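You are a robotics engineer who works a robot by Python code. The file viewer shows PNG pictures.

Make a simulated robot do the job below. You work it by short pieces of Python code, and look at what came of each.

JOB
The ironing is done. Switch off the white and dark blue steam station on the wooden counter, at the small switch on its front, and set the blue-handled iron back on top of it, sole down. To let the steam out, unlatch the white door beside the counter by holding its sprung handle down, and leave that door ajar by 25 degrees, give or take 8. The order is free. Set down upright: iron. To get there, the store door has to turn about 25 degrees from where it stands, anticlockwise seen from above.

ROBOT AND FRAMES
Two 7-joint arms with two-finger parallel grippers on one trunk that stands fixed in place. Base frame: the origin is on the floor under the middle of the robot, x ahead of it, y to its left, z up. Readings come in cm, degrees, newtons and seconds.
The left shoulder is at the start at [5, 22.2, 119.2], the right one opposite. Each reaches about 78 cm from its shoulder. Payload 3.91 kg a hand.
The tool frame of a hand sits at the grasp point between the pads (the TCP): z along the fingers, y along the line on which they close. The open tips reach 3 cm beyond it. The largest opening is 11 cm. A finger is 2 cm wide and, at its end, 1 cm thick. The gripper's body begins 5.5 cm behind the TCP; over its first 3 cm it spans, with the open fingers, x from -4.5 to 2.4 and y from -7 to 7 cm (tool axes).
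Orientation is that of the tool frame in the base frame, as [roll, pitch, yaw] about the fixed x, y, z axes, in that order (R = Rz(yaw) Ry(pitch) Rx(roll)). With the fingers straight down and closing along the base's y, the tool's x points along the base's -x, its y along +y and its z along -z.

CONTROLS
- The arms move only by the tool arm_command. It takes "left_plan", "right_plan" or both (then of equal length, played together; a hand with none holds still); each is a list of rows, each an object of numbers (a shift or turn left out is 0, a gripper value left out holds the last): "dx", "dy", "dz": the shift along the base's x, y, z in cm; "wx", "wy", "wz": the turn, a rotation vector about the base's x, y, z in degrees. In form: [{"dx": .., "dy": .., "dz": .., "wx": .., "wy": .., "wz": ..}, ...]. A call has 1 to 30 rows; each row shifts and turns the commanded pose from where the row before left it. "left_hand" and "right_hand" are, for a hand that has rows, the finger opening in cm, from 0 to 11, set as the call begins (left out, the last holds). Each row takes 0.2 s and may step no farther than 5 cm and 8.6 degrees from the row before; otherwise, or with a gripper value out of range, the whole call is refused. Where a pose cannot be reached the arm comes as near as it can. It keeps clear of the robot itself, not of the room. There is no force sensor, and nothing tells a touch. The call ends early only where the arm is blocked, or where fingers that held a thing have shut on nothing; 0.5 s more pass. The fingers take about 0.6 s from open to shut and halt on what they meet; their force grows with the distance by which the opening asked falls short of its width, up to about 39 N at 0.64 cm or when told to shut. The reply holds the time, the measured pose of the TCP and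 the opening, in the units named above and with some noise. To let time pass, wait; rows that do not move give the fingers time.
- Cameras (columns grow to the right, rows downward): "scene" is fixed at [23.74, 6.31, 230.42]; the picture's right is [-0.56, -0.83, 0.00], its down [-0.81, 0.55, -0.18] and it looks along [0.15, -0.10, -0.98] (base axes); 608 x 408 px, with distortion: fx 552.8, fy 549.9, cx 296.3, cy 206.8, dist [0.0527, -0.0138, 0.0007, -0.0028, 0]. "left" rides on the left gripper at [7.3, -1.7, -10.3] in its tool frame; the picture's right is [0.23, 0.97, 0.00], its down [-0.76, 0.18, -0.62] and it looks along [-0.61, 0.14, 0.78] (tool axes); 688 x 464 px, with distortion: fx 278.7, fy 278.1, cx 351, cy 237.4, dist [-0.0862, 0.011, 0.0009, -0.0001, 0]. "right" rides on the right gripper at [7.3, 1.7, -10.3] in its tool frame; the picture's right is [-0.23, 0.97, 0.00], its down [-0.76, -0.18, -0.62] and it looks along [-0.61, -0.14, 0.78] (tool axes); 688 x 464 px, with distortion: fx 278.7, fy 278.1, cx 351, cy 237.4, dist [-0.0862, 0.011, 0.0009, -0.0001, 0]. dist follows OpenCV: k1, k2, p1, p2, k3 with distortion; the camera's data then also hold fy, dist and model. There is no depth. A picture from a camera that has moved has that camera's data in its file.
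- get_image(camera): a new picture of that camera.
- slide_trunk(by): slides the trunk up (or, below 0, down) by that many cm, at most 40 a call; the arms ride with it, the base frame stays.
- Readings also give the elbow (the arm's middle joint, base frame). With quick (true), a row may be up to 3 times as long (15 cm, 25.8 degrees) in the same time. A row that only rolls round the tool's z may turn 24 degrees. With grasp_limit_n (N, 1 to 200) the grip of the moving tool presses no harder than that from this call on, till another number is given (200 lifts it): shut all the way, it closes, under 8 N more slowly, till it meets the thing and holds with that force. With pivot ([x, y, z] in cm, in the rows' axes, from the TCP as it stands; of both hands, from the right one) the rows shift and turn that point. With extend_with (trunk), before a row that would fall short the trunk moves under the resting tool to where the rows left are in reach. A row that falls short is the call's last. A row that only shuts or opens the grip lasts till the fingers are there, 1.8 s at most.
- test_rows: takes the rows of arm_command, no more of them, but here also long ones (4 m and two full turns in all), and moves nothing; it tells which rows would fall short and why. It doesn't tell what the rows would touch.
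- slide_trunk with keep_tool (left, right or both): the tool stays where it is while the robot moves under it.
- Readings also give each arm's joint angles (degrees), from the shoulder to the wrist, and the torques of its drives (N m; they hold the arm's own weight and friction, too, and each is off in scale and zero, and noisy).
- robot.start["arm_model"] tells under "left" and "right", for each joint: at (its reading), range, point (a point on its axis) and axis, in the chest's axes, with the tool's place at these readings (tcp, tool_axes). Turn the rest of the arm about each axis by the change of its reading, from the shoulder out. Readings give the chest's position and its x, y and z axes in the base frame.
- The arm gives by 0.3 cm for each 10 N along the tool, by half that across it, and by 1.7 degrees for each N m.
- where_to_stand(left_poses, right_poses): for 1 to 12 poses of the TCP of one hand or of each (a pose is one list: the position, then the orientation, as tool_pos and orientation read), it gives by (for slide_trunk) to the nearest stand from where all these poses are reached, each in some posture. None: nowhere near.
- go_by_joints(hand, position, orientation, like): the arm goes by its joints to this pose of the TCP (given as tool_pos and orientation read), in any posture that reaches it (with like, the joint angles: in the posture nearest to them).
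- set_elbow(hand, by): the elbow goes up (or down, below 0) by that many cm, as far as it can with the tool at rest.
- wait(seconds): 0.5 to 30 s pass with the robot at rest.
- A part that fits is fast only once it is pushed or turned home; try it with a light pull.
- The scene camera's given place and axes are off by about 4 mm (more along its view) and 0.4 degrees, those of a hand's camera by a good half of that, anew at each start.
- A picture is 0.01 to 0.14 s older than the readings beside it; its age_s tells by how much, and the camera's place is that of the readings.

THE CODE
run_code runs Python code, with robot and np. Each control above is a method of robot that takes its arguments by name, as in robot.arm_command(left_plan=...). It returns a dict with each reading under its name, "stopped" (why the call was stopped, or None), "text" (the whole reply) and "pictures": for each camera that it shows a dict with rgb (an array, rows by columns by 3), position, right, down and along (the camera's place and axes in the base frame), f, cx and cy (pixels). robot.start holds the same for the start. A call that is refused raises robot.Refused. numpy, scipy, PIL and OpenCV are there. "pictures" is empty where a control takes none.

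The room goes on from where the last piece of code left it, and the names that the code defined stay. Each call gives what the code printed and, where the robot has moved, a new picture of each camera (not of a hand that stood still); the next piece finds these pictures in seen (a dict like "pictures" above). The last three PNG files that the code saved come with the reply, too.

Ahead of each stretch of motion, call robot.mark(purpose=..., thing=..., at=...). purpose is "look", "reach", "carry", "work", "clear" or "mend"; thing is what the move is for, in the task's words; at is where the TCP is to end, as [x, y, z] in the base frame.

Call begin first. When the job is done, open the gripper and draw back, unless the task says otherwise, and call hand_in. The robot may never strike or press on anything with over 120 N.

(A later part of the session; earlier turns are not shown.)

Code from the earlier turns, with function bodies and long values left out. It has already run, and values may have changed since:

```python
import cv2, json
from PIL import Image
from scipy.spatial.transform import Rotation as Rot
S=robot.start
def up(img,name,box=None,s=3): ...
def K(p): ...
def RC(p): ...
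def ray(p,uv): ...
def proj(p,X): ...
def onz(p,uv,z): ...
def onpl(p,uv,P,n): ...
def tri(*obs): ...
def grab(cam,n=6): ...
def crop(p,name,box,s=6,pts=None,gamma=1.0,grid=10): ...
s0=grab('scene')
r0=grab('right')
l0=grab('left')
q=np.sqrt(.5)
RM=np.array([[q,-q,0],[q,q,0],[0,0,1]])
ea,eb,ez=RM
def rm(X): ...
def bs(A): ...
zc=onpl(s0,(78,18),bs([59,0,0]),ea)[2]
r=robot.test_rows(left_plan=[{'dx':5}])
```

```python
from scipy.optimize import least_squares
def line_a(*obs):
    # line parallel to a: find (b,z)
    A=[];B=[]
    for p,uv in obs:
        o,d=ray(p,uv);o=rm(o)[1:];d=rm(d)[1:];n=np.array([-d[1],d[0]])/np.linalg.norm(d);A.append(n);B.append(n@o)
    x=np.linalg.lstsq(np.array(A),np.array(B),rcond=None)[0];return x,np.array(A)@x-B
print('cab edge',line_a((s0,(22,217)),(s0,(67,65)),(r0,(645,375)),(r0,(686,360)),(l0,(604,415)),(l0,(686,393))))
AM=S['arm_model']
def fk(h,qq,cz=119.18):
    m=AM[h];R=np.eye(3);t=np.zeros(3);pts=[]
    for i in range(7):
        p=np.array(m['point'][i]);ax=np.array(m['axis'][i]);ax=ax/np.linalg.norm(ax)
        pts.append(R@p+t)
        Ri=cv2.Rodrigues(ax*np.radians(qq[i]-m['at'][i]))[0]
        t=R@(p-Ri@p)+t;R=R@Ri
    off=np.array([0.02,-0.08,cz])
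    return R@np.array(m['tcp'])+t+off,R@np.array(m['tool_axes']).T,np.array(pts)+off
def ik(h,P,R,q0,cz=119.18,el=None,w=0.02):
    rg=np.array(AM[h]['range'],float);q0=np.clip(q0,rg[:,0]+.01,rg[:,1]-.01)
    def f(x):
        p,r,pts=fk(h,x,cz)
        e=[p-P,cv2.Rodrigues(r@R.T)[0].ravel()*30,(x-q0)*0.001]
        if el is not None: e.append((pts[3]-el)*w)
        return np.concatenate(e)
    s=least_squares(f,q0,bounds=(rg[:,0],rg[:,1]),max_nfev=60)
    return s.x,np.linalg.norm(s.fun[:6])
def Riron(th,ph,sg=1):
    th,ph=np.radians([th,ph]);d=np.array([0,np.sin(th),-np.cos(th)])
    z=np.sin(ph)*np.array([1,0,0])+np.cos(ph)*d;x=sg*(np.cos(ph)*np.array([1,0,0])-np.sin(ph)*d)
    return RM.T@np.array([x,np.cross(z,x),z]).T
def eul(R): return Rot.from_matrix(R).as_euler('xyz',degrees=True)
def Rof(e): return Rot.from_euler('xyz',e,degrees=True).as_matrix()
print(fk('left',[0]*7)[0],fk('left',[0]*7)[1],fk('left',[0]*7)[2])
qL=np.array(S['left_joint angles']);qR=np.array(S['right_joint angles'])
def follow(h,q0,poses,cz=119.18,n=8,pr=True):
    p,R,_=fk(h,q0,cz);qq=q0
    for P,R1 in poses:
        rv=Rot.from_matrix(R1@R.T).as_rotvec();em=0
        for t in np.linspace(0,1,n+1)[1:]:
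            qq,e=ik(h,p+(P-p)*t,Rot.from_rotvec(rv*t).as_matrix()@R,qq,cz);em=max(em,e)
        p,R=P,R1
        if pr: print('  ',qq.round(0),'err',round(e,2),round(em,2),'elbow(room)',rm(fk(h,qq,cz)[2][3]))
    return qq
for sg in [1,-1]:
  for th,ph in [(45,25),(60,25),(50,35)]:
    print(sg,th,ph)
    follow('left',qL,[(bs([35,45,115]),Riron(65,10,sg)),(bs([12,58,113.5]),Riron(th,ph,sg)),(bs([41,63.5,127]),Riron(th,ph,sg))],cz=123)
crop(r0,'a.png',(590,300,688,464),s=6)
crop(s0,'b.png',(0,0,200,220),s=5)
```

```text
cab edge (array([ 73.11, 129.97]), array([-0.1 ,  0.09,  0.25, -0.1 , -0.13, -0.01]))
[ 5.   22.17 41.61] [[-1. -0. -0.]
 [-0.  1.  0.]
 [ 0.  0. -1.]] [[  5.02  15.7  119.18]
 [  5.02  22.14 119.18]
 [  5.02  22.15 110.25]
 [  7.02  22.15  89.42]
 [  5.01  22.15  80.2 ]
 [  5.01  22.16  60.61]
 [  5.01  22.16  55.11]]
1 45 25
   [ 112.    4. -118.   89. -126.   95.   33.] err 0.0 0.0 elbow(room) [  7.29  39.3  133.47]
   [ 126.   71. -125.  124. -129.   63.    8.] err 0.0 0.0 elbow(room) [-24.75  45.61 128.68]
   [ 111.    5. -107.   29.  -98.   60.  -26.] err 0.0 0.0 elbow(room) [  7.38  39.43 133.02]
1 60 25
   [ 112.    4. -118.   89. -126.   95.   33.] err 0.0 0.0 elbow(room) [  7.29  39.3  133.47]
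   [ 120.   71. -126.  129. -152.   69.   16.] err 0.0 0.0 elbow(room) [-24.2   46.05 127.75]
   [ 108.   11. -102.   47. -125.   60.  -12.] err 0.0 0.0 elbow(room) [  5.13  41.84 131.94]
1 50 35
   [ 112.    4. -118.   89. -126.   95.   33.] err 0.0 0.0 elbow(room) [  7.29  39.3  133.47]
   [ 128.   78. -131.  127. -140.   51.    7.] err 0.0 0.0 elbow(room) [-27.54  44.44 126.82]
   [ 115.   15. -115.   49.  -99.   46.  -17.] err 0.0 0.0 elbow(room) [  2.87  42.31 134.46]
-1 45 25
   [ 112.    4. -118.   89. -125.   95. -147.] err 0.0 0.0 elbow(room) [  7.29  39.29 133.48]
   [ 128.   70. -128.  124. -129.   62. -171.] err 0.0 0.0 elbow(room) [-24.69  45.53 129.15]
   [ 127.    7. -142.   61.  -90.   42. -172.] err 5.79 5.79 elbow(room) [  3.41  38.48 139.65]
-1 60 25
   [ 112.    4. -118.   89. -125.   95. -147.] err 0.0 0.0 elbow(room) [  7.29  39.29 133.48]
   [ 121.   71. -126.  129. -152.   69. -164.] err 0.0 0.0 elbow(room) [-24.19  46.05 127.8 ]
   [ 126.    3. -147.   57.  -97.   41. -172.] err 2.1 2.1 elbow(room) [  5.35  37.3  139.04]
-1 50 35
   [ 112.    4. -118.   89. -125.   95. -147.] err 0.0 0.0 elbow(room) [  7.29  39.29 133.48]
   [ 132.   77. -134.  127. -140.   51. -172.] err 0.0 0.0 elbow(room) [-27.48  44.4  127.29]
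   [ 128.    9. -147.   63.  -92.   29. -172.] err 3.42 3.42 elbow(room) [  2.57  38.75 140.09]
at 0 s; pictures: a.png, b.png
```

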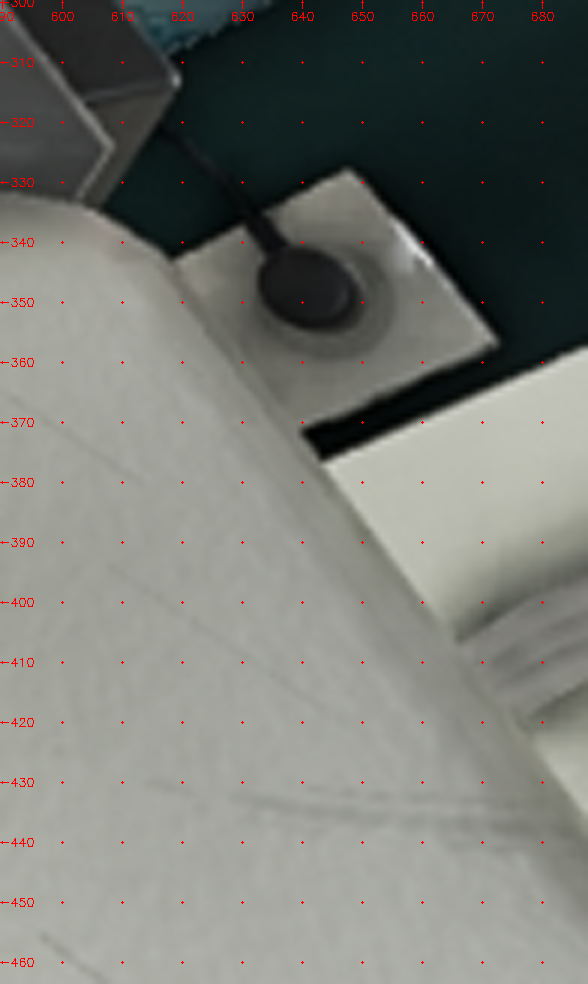

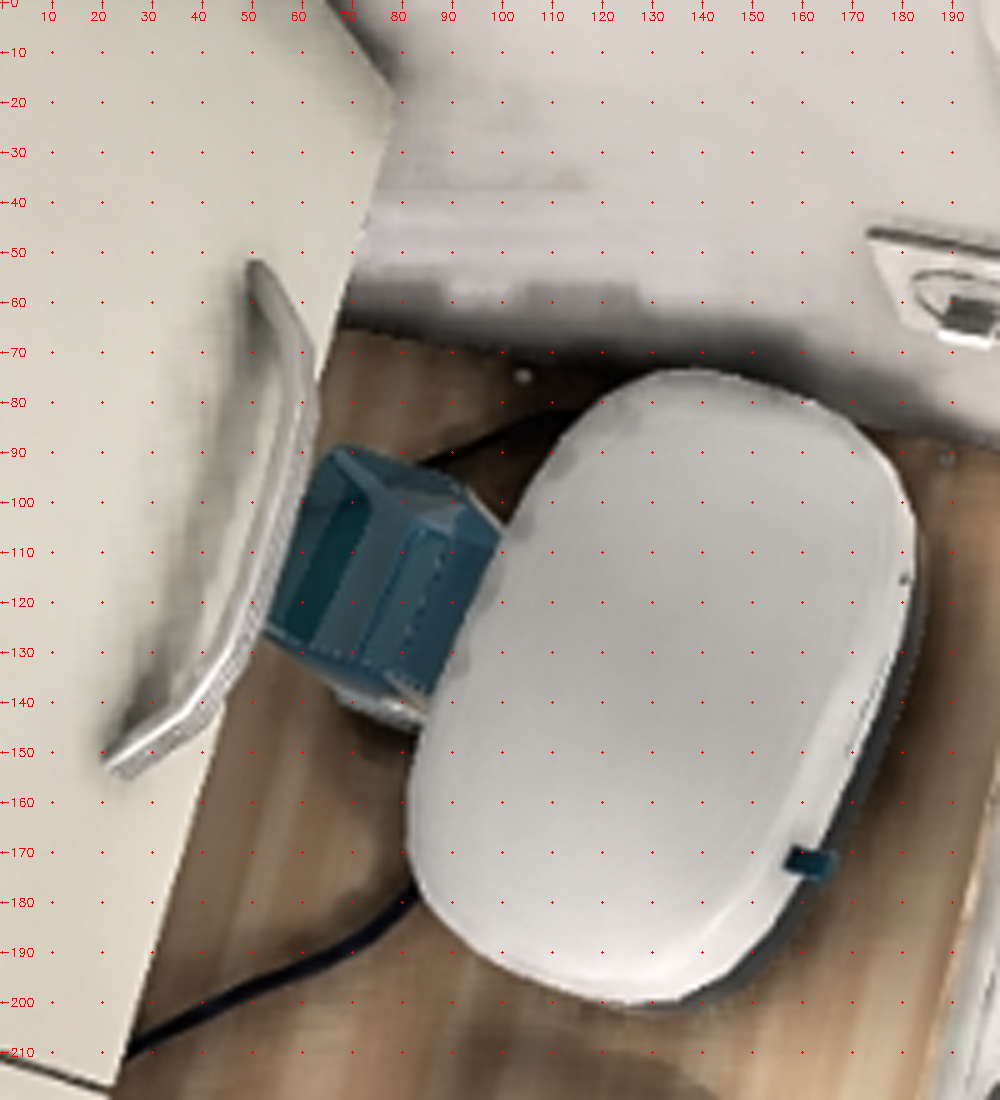

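```python
from scipy.spatial.transform import Slerp
from scipy.interpolate import CubicSpline
CMD={h:(np.array(S[h+'_tool_pos']),Rof(S[h+'_orientation'])) for h in ['left','right']}
def rows_of(start,poses):
    p,R=start;rows=[]
    for P,R1 in poses:
        d=P-p;w=Rot.from_matrix(R1@R.T).as_rotvec(degrees=True)
        rows.append(dict(zip(['dx','dy','dz','wx','wy','wz'],map(float,np.r_[d,w]))));p,R=P,R1
    return rows
def path(start,P,R,via=(),ds=3.5,dw=7.5,n=None,ease=0.35):
    # Bezier in position (via = control points), slerp in orientation, soft start and end
    from math import comb
    C=np.array([start[0],*via,P]);m=len(C)-1;rv=Rot.from_matrix(R@start[1].T).as_rotvec()
    for N in ([n] if n else range(1,90)):
        ts=np.linspace(0,1,N+1)[1:];ts=ts-ease*np.sin(2*np.pi*ts)/(2*np.pi)
        ps=[(sum(comb(m,i)*t**i*(1-t)**(m-i)*C[i] for i in range(m+1)),Rot.from_rotvec(rv*t).as_matrix()@start[1]) for t in ts]
        a=np.array([list(r.values()) for r in rows_of(start,ps)])
        if np.linalg.norm(a[:,:3],axis=1).max()<=ds and np.linalg.norm(a[:,3:],axis=1).max()<=dw: break
    return ps
def show(r,h):
    P=np.array(r[h+'_tool_pos']);R=Rof(r[h+'_orientation'])
    print(h,'t',r['clock'],'stopped',r['stopped'],'room',rm(P),'err',rm(P-CMD[h][0]),'rot err',rm(Rot.from_matrix(R@CMD[h][1].T).as_rotvec(degrees=True)),'w',r[h+'_width'])
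    print('   q',r[h+'_joint angles'],'tau',r[h+'_joint torques'],'elbow',rm(r[h+'_elbow']),'chest',r['chest position'][2])
def go(h,poses,hand=None,**kw):
    global last
    a={h+'_plan':rows_of(CMD[h],poses)}
    if hand is not None:a[h+'_hand']=hand
    last=robot.arm_command(**a,**kw);CMD[h]=poses[-1];show(last,h)
    if last['stopped']: print(last['text'])
    return last
def test(h,poses): return robot.test_rows(**{h+'_plan':rows_of(CMD[h],poses)})['text']
SW=bs([36.2,55.6,110.6]);Rs=Riron(70,12)
Ppre=SW-Rs[:,2]*14
print(test('left',[(Ppre,Rs),(SW-Rs[:,2]*3,Rs),(Ppre,Rs),(bs([12,58,113.5]),Riron(55,25)),(bs([14,58,127]),Riron(55,25)),(bs([41,63.5,127]),Riron(55,25))]))
ps=path(CMD['left'],Ppre,Rs,dw=8.3);print(len(ps),rm(Ppre));t=test('left',ps);print(t)
if t.startswith('every'):
    robot.mark(purpose='reach',thing='switch of the steam station',at=Ppre.tolist())
    go('left',ps,hand=0)
    l1=grab('left');up(l1['rgb'],'a.png',s=2)
```

```text
every row is in reach
23 [ 33.29  42.73 115.28]
every row is in reach
left t 5.1 stopped None room [ 33.22  42.68 115.23] err [-0.07 -0.05 -0.05] rot err [ 0.17 -0.16  0.21] w 0.0
   q [121.6, 3.2, -120.2, 96.7, -121.8, 97.0, 36.9] tau [13.32, 2.83, 4.47, -2.44, -0.81, 0.44, 0.04] elbow [  6.26  37.62 133.7 ] chest 119.17
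at 5 s; pictures: scene, left, a.png
```

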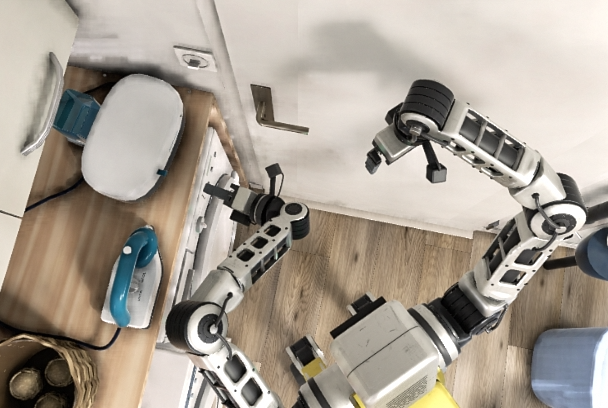

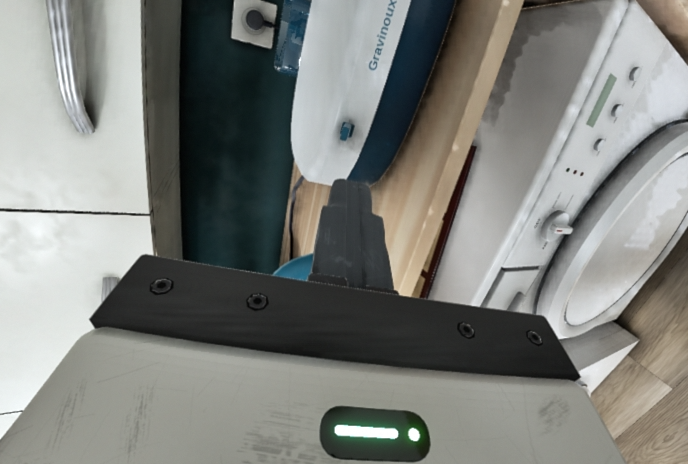

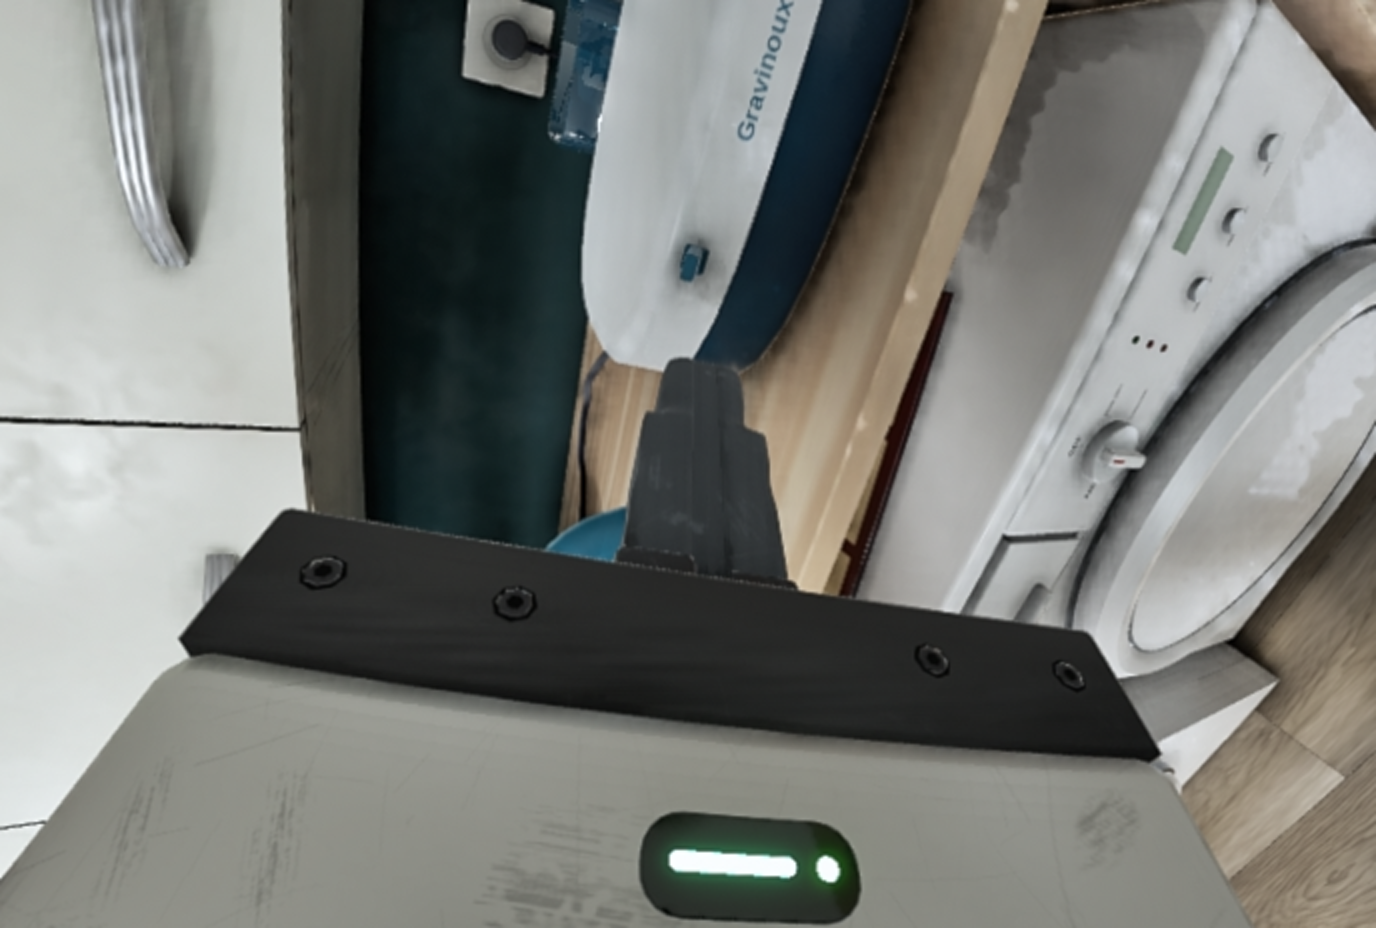

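```python
l1=grab('left',12);s1=grab('scene',12);r1=grab('right',12)
def rect(p,C,half,n=700,upv=(0,0,1),gamma=0.6):
    # virtual upright view, from the same camera place, centred on C
    o=np.array(p['position']);f=C-o;f/=np.linalg.norm(f);r=np.cross(f,upv);r/=np.linalg.norm(r);d=np.cross(f,r)
    g=np.linspace(-half,half,n);X=C+g[None,:,None]*r+g[:,None,None]*d
    uv=proj(p,X.reshape(-1,3)).reshape(n,n,2).astype(np.float32)
    im=cv2.remap(p['rgb'],uv[...,0],uv[...,1],cv2.INTER_LANCZOS4)
    return (255*(im/255.)**gamma).astype(np.uint8)
C=bs([36.2,56.3,110.6])
Image.fromarray(np.hstack([rect(l1,C,3,500),rect(r1,C,3,500),rect(s1,C,3,500,upv=eb)])).save('a.png')
crop(l1,'b.png',(325,110,370,155),s=20,gamma=0.6,grid=5)
print(rm(l1['position']),proj(l1,C))
```

```text
[ 38.26  32.42 120.97] [[350.27 129.04]]
at 5 s; pictures: a.png, b.png
```

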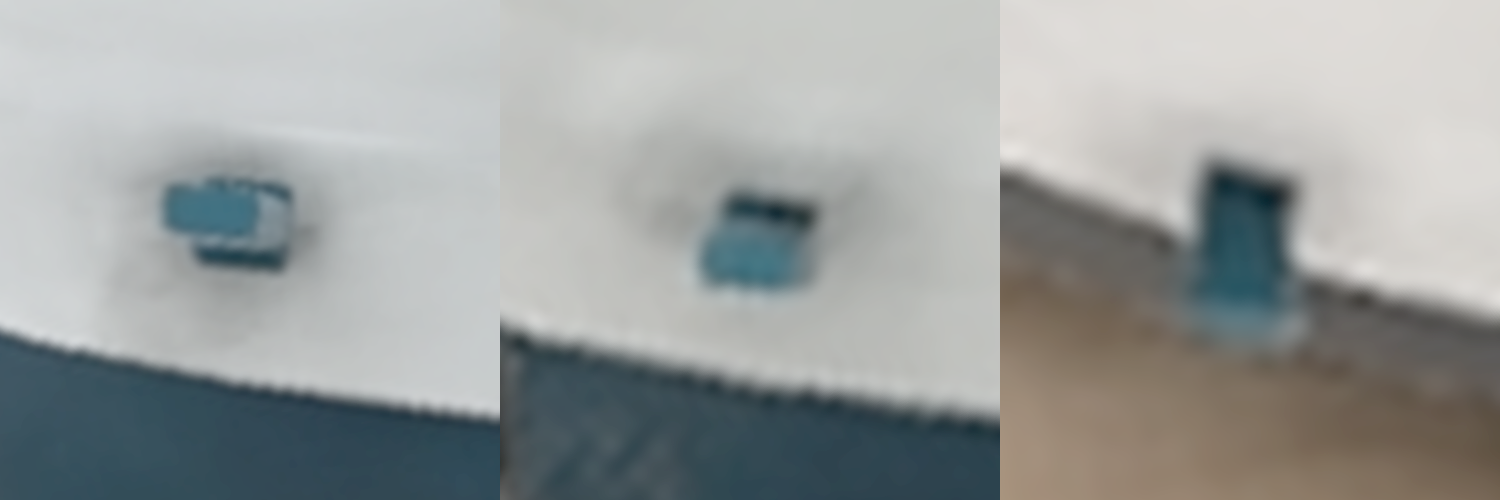

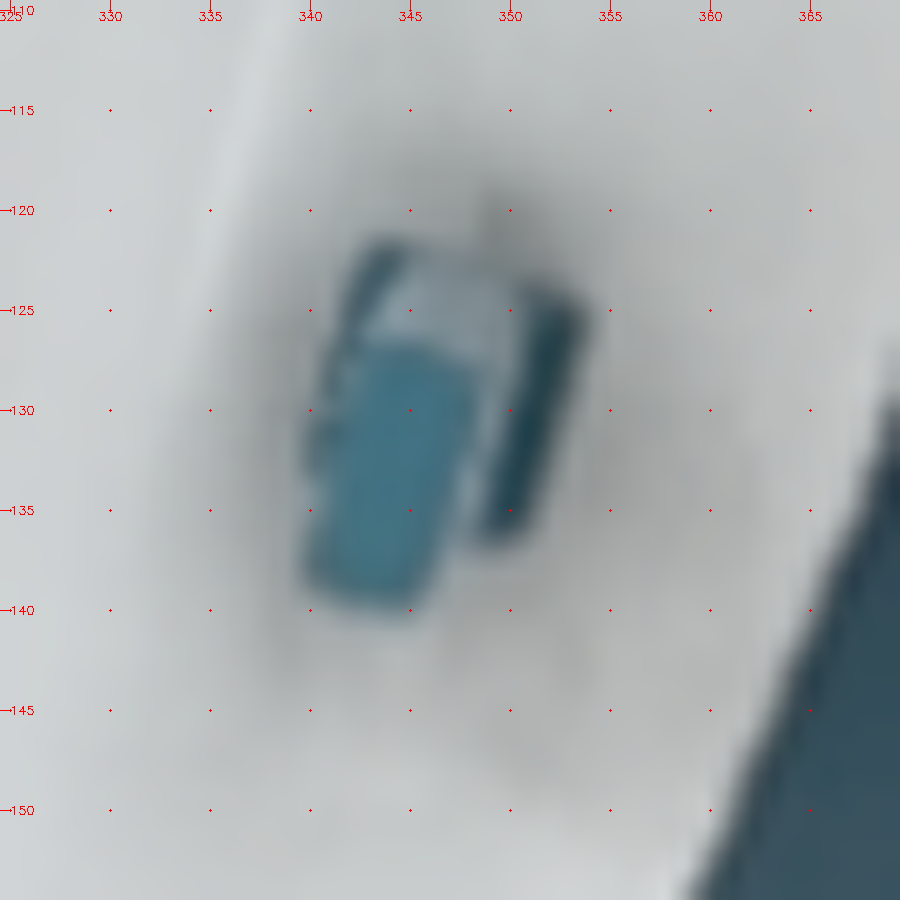

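```python
def unrect(p,C,half,n,xy,upv=(0,0,1)):
    o=np.array(p['position']);f=C-o;f/=np.linalg.norm(f);r=np.cross(f,upv);r/=np.linalg.norm(r);d=np.cross(f,r)
    return tuple(proj(p,C+(xy[0]/(n-1)*2-1)*half*r+(xy[1]/(n-1)*2-1)*half*d)[0])
tip,e1=tri((l1,(344,133.3)),(r1,unrect(r1,C,3,500,(245,262))),(s1,unrect(s1,C,3,500,(242,322),eb)))
root,e2=tri((l1,(346.5,129.5)),(r1,unrect(r1,C,3,500,(265,240))),(s1,unrect(s1,C,3,500,(250,195),eb)))
print(rm(tip),e1,rm(root),e2,rm(tip-root))
print('from left cam at that b',rm(onpl(l1,(344,133.3),tip,eb)),rm(onpl(l1,(346.5,129.5),root,eb)))
print('station back top edge',line_a((l1,(298,80)),(l1,(303,45)),(s1,(90,130)),(s1,(86,145)),(r1,(630,272))))
# finger tip check
Pm=np.array(last['left_tool_pos']);Rm=Rof(last['left_orientation'])
crop(l1,'b.png',(280,100,420,240),s=7,gamma=0.6,pts=[Pm+Rm@np.array([x,y,3]) for x in(-1,1) for y in (-1,0,1)]+[tip,root])
Image.fromarray(rect(l1,bs([38,60,112]),17,900,gamma=1.3)).save('a.png')
```

```text
[ 35.99  55.09 111.48] [0.17, 0.22, 0.07] [ 36.21  56.92 110.53] [0.22, 0.26, 0.08] [-0.23 -1.83  0.95]
from left cam at that b [ 35.87  55.09 111.6 ] [ 36.04  56.92 110.68]
station back top edge (array([ 73.41, 112.16]), array([ 0.08,  0.03,  0.02,  0.03, -0.15]))
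at 5 s; pictures: b.png, a.png
```

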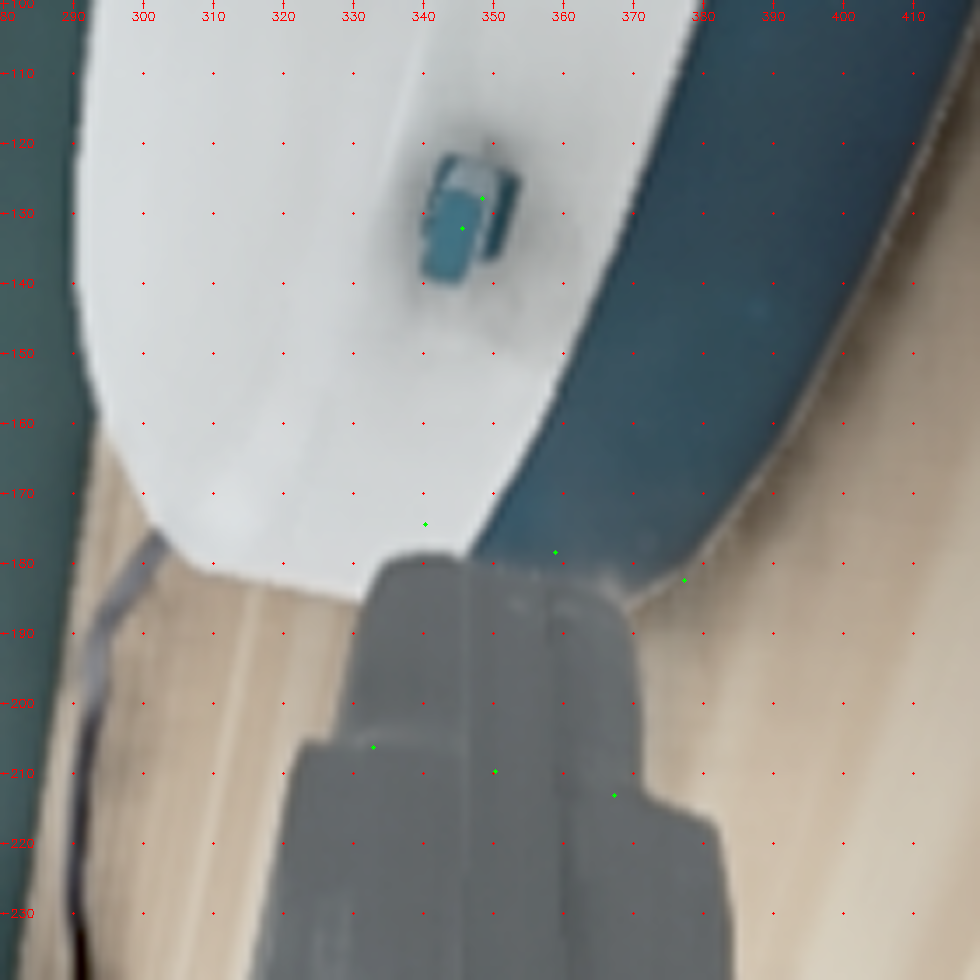

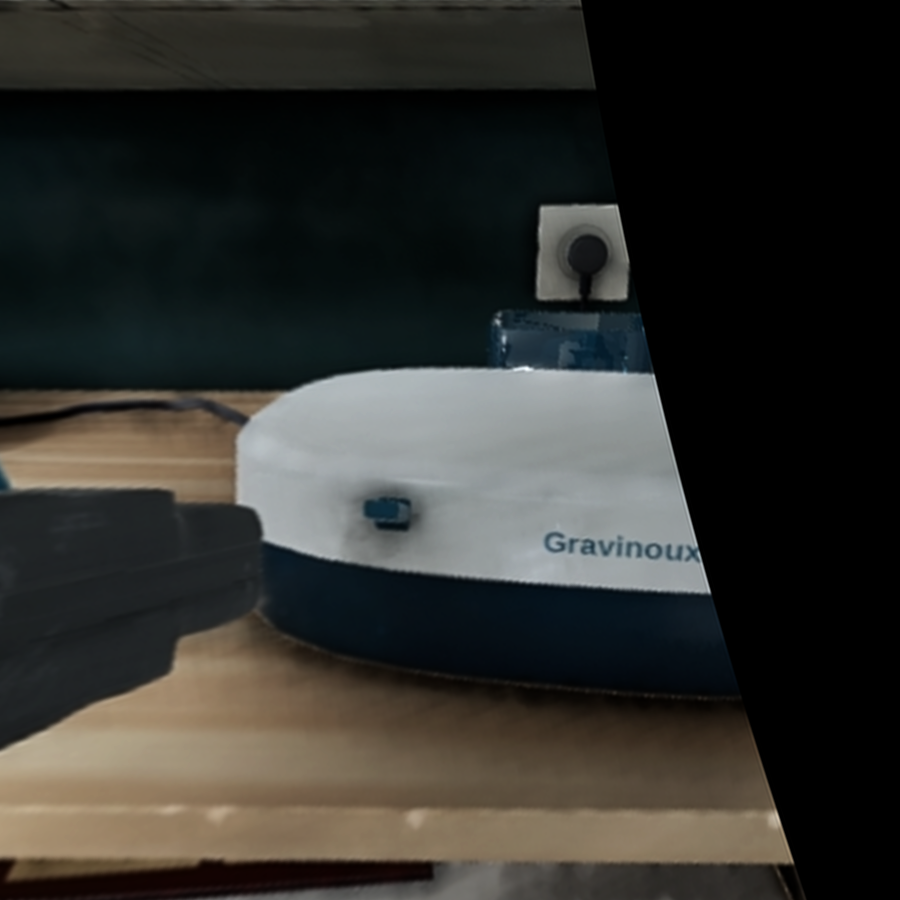

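```python
def fixl(p):
    p=dict(p);p['position']=np.array(p['position'])+0.35*np.array(p['right'])-0.08*np.array(p['down']);return p
l1c=fixl(l1);l0c=fixl(l0)
tip,e1=tri((l1c,(344,133.3)),(r1,unrect(r1,C,3,500,(245,262))),(s1,unrect(s1,C,3,500,(242,322),eb)))
root,e2=tri((l1c,(346.5,129.5)),(r1,unrect(r1,C,3,500,(265,240))),(s1,unrect(s1,C,3,500,(250,195),eb)))
print(rm(tip),e1,rm(root),e2)
Rs=Riron(80,10)
def sw_pose(b,z): return bs([36.05,b,z])-Rs@np.array([0,1,3])   # lower edge of the finger ends
print(rm(Rs[:,1]))
P=sw_pose(55.7,112.7)
ps=path(CMD['left'],P,Rs,ds=2.5);t=test('left',ps);print(t)
robot.mark(purpose='reach',thing='switch of the steam station',at=P.tolist())
go('left',ps)
l2=fixl(grab('left'));s2=grab('scene');r2=grab('right')
C=bs([36.1,55.5,111.3])
Image.fromarray(np.hstack([rect(l2,C,4,500),rect(r2,C,4,500),rect(s2,C,4,500,upv=eb)])).save('a.png')
crop(l2,'b.png',(320,140,430,240),s=9,gamma=0.6,pts=[tip,root])
```

```text
[ 36.05  55.23 111.19] [0.06, 0.11, 0.06] [ 36.28  57.07 110.24] [0.11, 0.11, 0.02]
[ 0.   -0.17 -0.98]
every row is in reach
left t 6.8 stopped None room [ 35.5   52.73 114.26] err [-0.03 -0.24  0.06] rot err [-0.14  0.05 -0.05] w 0.0
   q [115.7, 3.6, -130.8, 81.9, -133.6, 87.9, 31.9] tau [15.16, 1.65, 3.58, -2.92, -0.92, 0.42, 0.07] elbow [  6.69  38.79 130.93] chest 119.17
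at 7 s; pictures: scene, left, a.png, b.png
```

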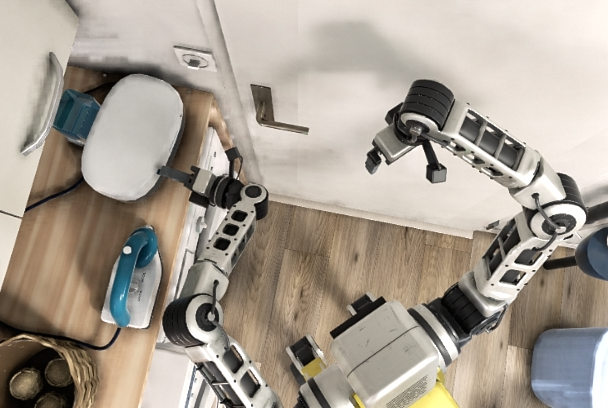

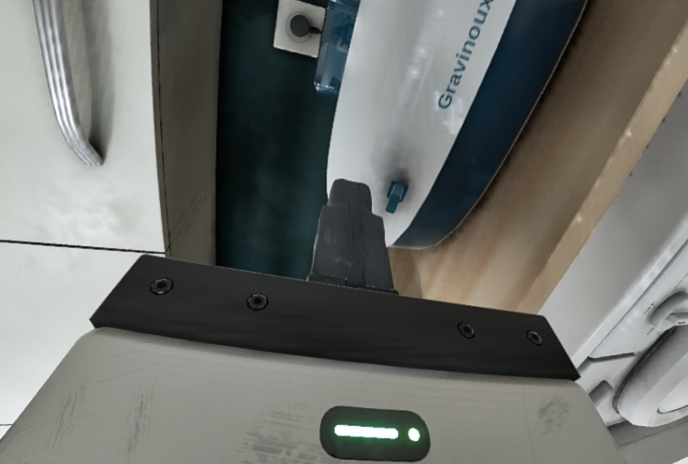

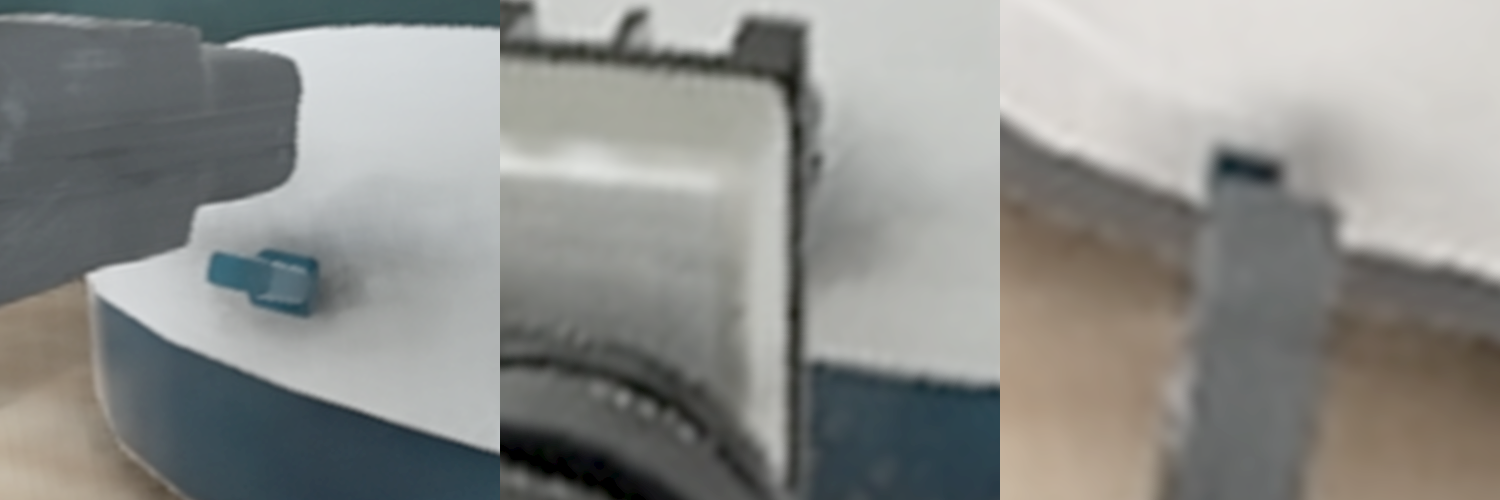

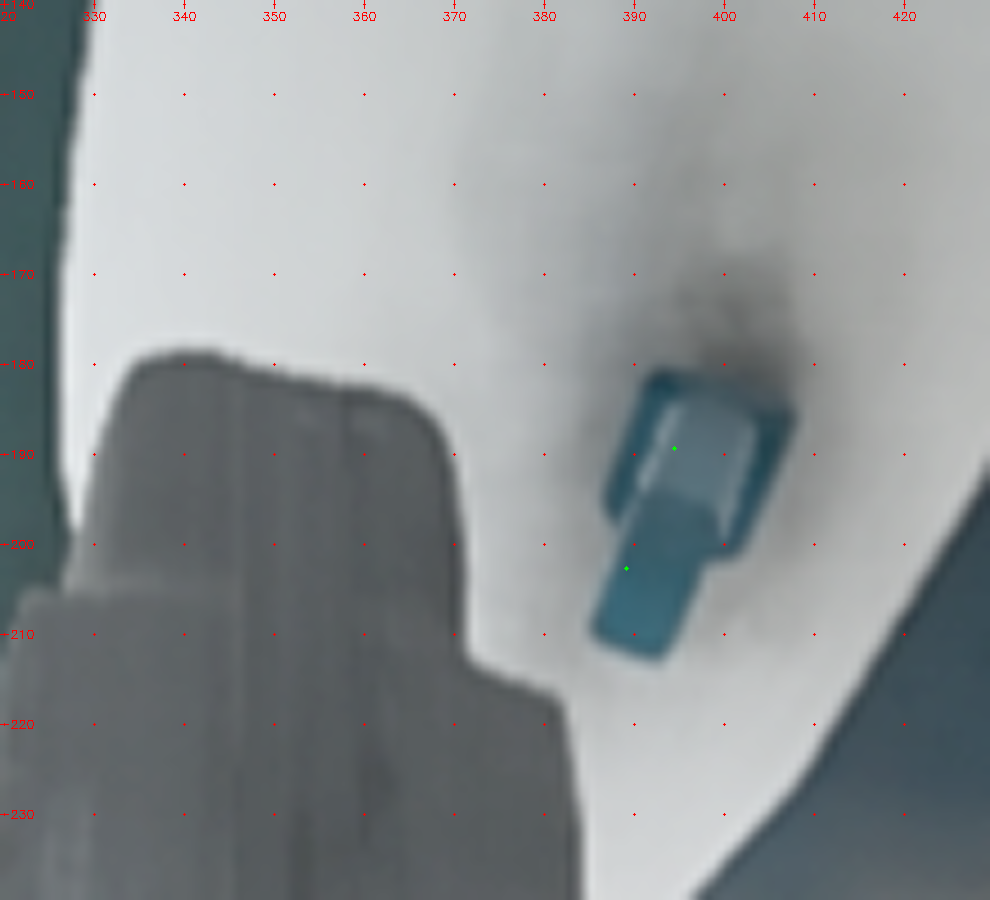

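```python
print('tip',*[ (rm(x[0]),x[1]) for x in [tri((l1c,(344,133.3)),(l2,(392.5,203.5)))]])
print('root',*[ (rm(x[0]),x[1]) for x in [tri((l1c,(346.5,129.5)),(l2,(397,191.5)))]])
ts=unrect(s1,bs([36.2,56.3,110.6]),3,500,(242,322),eb);rs=unrect(s1,bs([36.2,56.3,110.6]),3,500,(250,195),eb)
print('tip',*[ (rm(x[0]),x[1]) for x in [tri((l1c,(344,133.3)),(l2,(392.5,203.5)),(s1,ts))]])
print('root',*[ (rm(x[0]),x[1]) for x in [tri((l1c,(346.5,129.5)),(l2,(397,191.5)),(s1,rs))]])
r=robot.get_image(camera='left');print(r.keys())
Pm=np.array(last['left_tool_pos']);Rm=Rof(last['left_orientation'])
print('finger top edge',rm(Pm+Rm@[0,-.8,3]),'seen',rm(onz(s2,unrect(s2,C,4,500,(272,192),eb),114.5)))
print(rm(r['pictures']['left']['position']),rm(Pm+Rm@[7.3,-1.7,-10.3]))
```

```text
tip (array([ 36.01,  55.24, 111.08]), [0.1, 0.1])
root (array([ 36.22,  56.85, 110.25]), [0.11, 0.11])
tip (array([ 36.01,  55.25, 111.07]), [0.1, 0.1, 0.0])
root (array([ 36.21,  57.07, 110.17]), [0.1, 0.13, 0.09])
dict_keys(['stopped', 'text', 'taken', 'pictures'])
finger top edge [ 36.03  55.78 114.53] seen [ 35.82  55.53 114.5 ]
[ 40.86  41.91 117.84] [ 40.9   41.79 117.94]
at 7 s; pictures: none, as the robot has not moved
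```

```python
P=sw_pose(56.2,109.8)
ps=[(sw_pose(b,z),Rs) for b,z in [(56.1,112.4),(56.25,111.8),(56.25,111.2),(56.2,110.7),(56.2,110.2),(56.2,109.8)]]
robot.mark(purpose='work',thing='switch of the steam station',at=P.tolist())
go('left',ps)
l3=fixl(grab('left'));s3=grab('scene')
Image.fromarray(np.hstack([rect(l2,C,4,600),rect(l3,C,4,600)])).save('a.png')
lev=[bs([36.21-0.22*np.cos(a),57.05-2*np.cos(a),110.2+2*np.sin(a)]) for a in np.radians([26,0,-13,-26,-40])]
crop(l3,'b.png',(310,140,420,240),s=9,gamma=0.6,pts=lev+[bs([36.21,57.05,110.2])])
```

```text
left t 8.4 stopped None room [ 35.5   53.48 111.35] err [-0.03  0.01  0.05] rot err [-0.14  0.05 -0.05] w 0.0
   q [112.2, 3.1, -132.4, 80.5, -135.7, 87.3, 34.4] tau [15.8, 1.48, 3.39, -3.34, -0.89, 0.43, 0.02] elbow [  7.48  39.26 129.04] chest 119.17
at 8 s; pictures: scene, left, a.png, b.png
```

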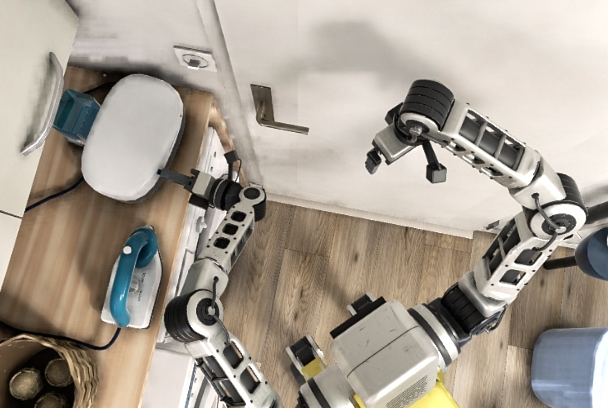

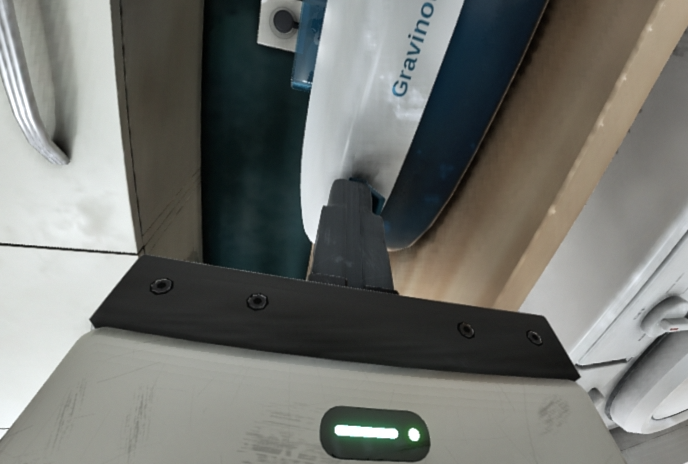

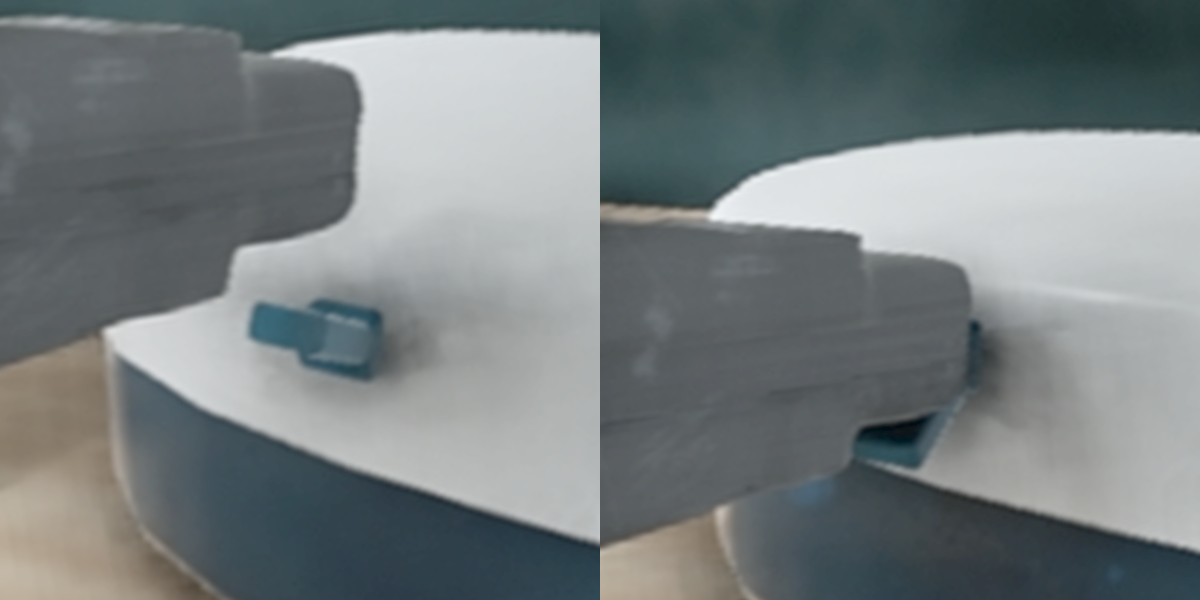

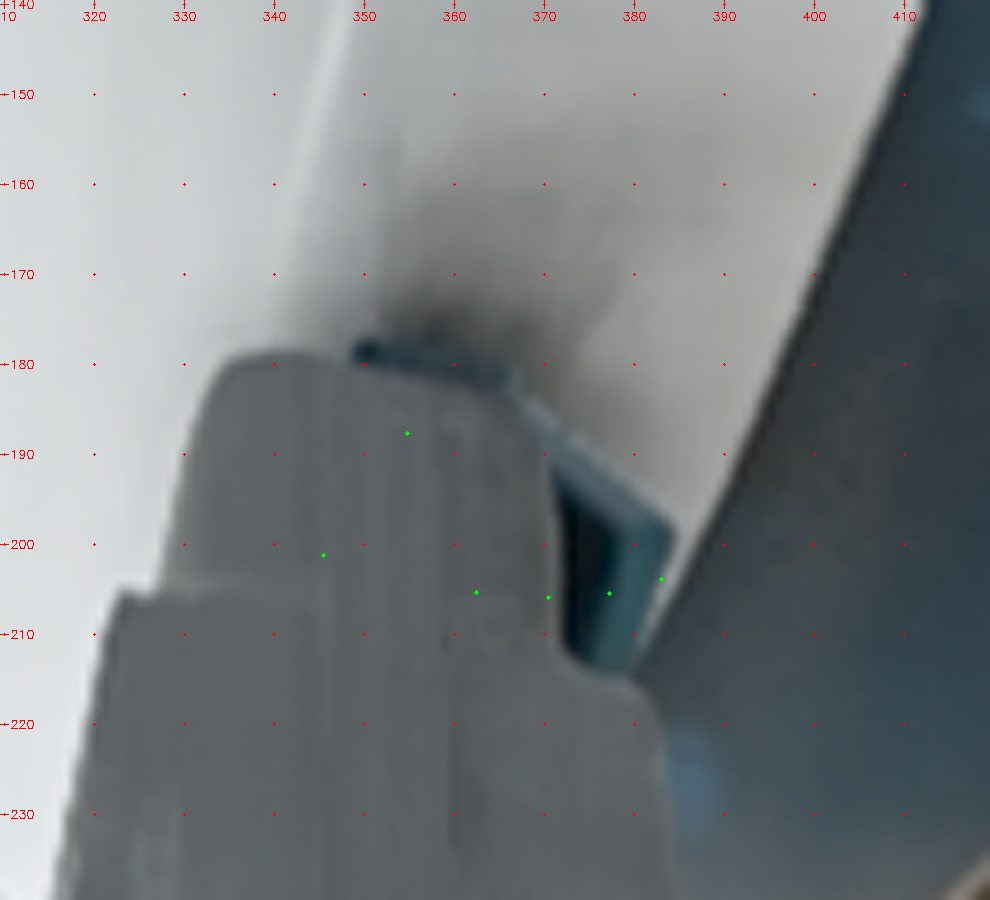

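```python
Ri=Riron(55,28)
Pp=bs([11.5,50.3,118.0])
print(test('left',[(Pp,Ri),(bs([12,57.4,113.2]),Ri),(bs([14,58,125]),Ri),(bs([41.7,64,125]),Ri)]))
ps=path(CMD['left'],Pp,Ri,via=[bs([35,45,112]),bs([24,46,117])],ds=3.5);t=test('left',ps);print(len(ps),t,[rm(p[0]) for p in ps[:4]])
if t.startswith('every'):
    robot.mark(purpose='clear',thing='switch of the steam station',at=ps[1][0].tolist())
    go('left',ps[:2])
    robot.mark(purpose='reach',thing='iron',at=Pp.tolist())
    go('left',ps[2:],hand=5.2)
    l4=fixl(grab('left'));s4=grab('scene');r4=grab('right')
    up(l4['rgb'],'a.png',s=2)
    Image.fromarray(rect(l4,bs([13,58,110]),13,1000,gamma=0.9)).save('b.png')
    C=bs([36.2,56.3,110.6])
    Image.fromarray(np.hstack([rect(r1,C,3,400),rect(r4,C,3,400),rect(s1,C,3,400,upv=eb),rect(s4,C,3,400,upv=eb)])).save('c.png')
```

```text
every row is in reach
12 every row is in reach [array([ 35.35,  52.14, 111.45]), array([ 34.92,  50.84, 111.71]), array([ 34.1 ,  49.56, 112.13]), array([ 32.73,  48.39, 112.75])]
left t 9.2 stopped None room [ 34.87  50.81 111.83] err [-0.05 -0.04  0.12] rot err [ 0.06 -0.13  0.13] w 0.0
   q [115.2, 3.7, -130.7, 86.9, -133.2, 88.5, 36.9] tau [15.69, 1.92, 3.97, -2.93, -0.71, 0.56, 0.02] elbow [  6.81  38.95 130.56] chest 119.38
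left t 11.7 stopped None room [ 11.59  50.17 118.08] err [ 0.09 -0.13  0.08] rot err [0.03 0.01 0.14] w 5.18
   q [139.8, 68.6, -122.0, 139.1, -127.0, 77.8, 13.6] tau [7.11, -5.03, 4.74, -2.4, -0.93, 0.05, 0.09] elbow [-25.37  44.39 128.05] chest 119.2
at 12 s; pictures: scene, left, a.png, b.png, c.png
```

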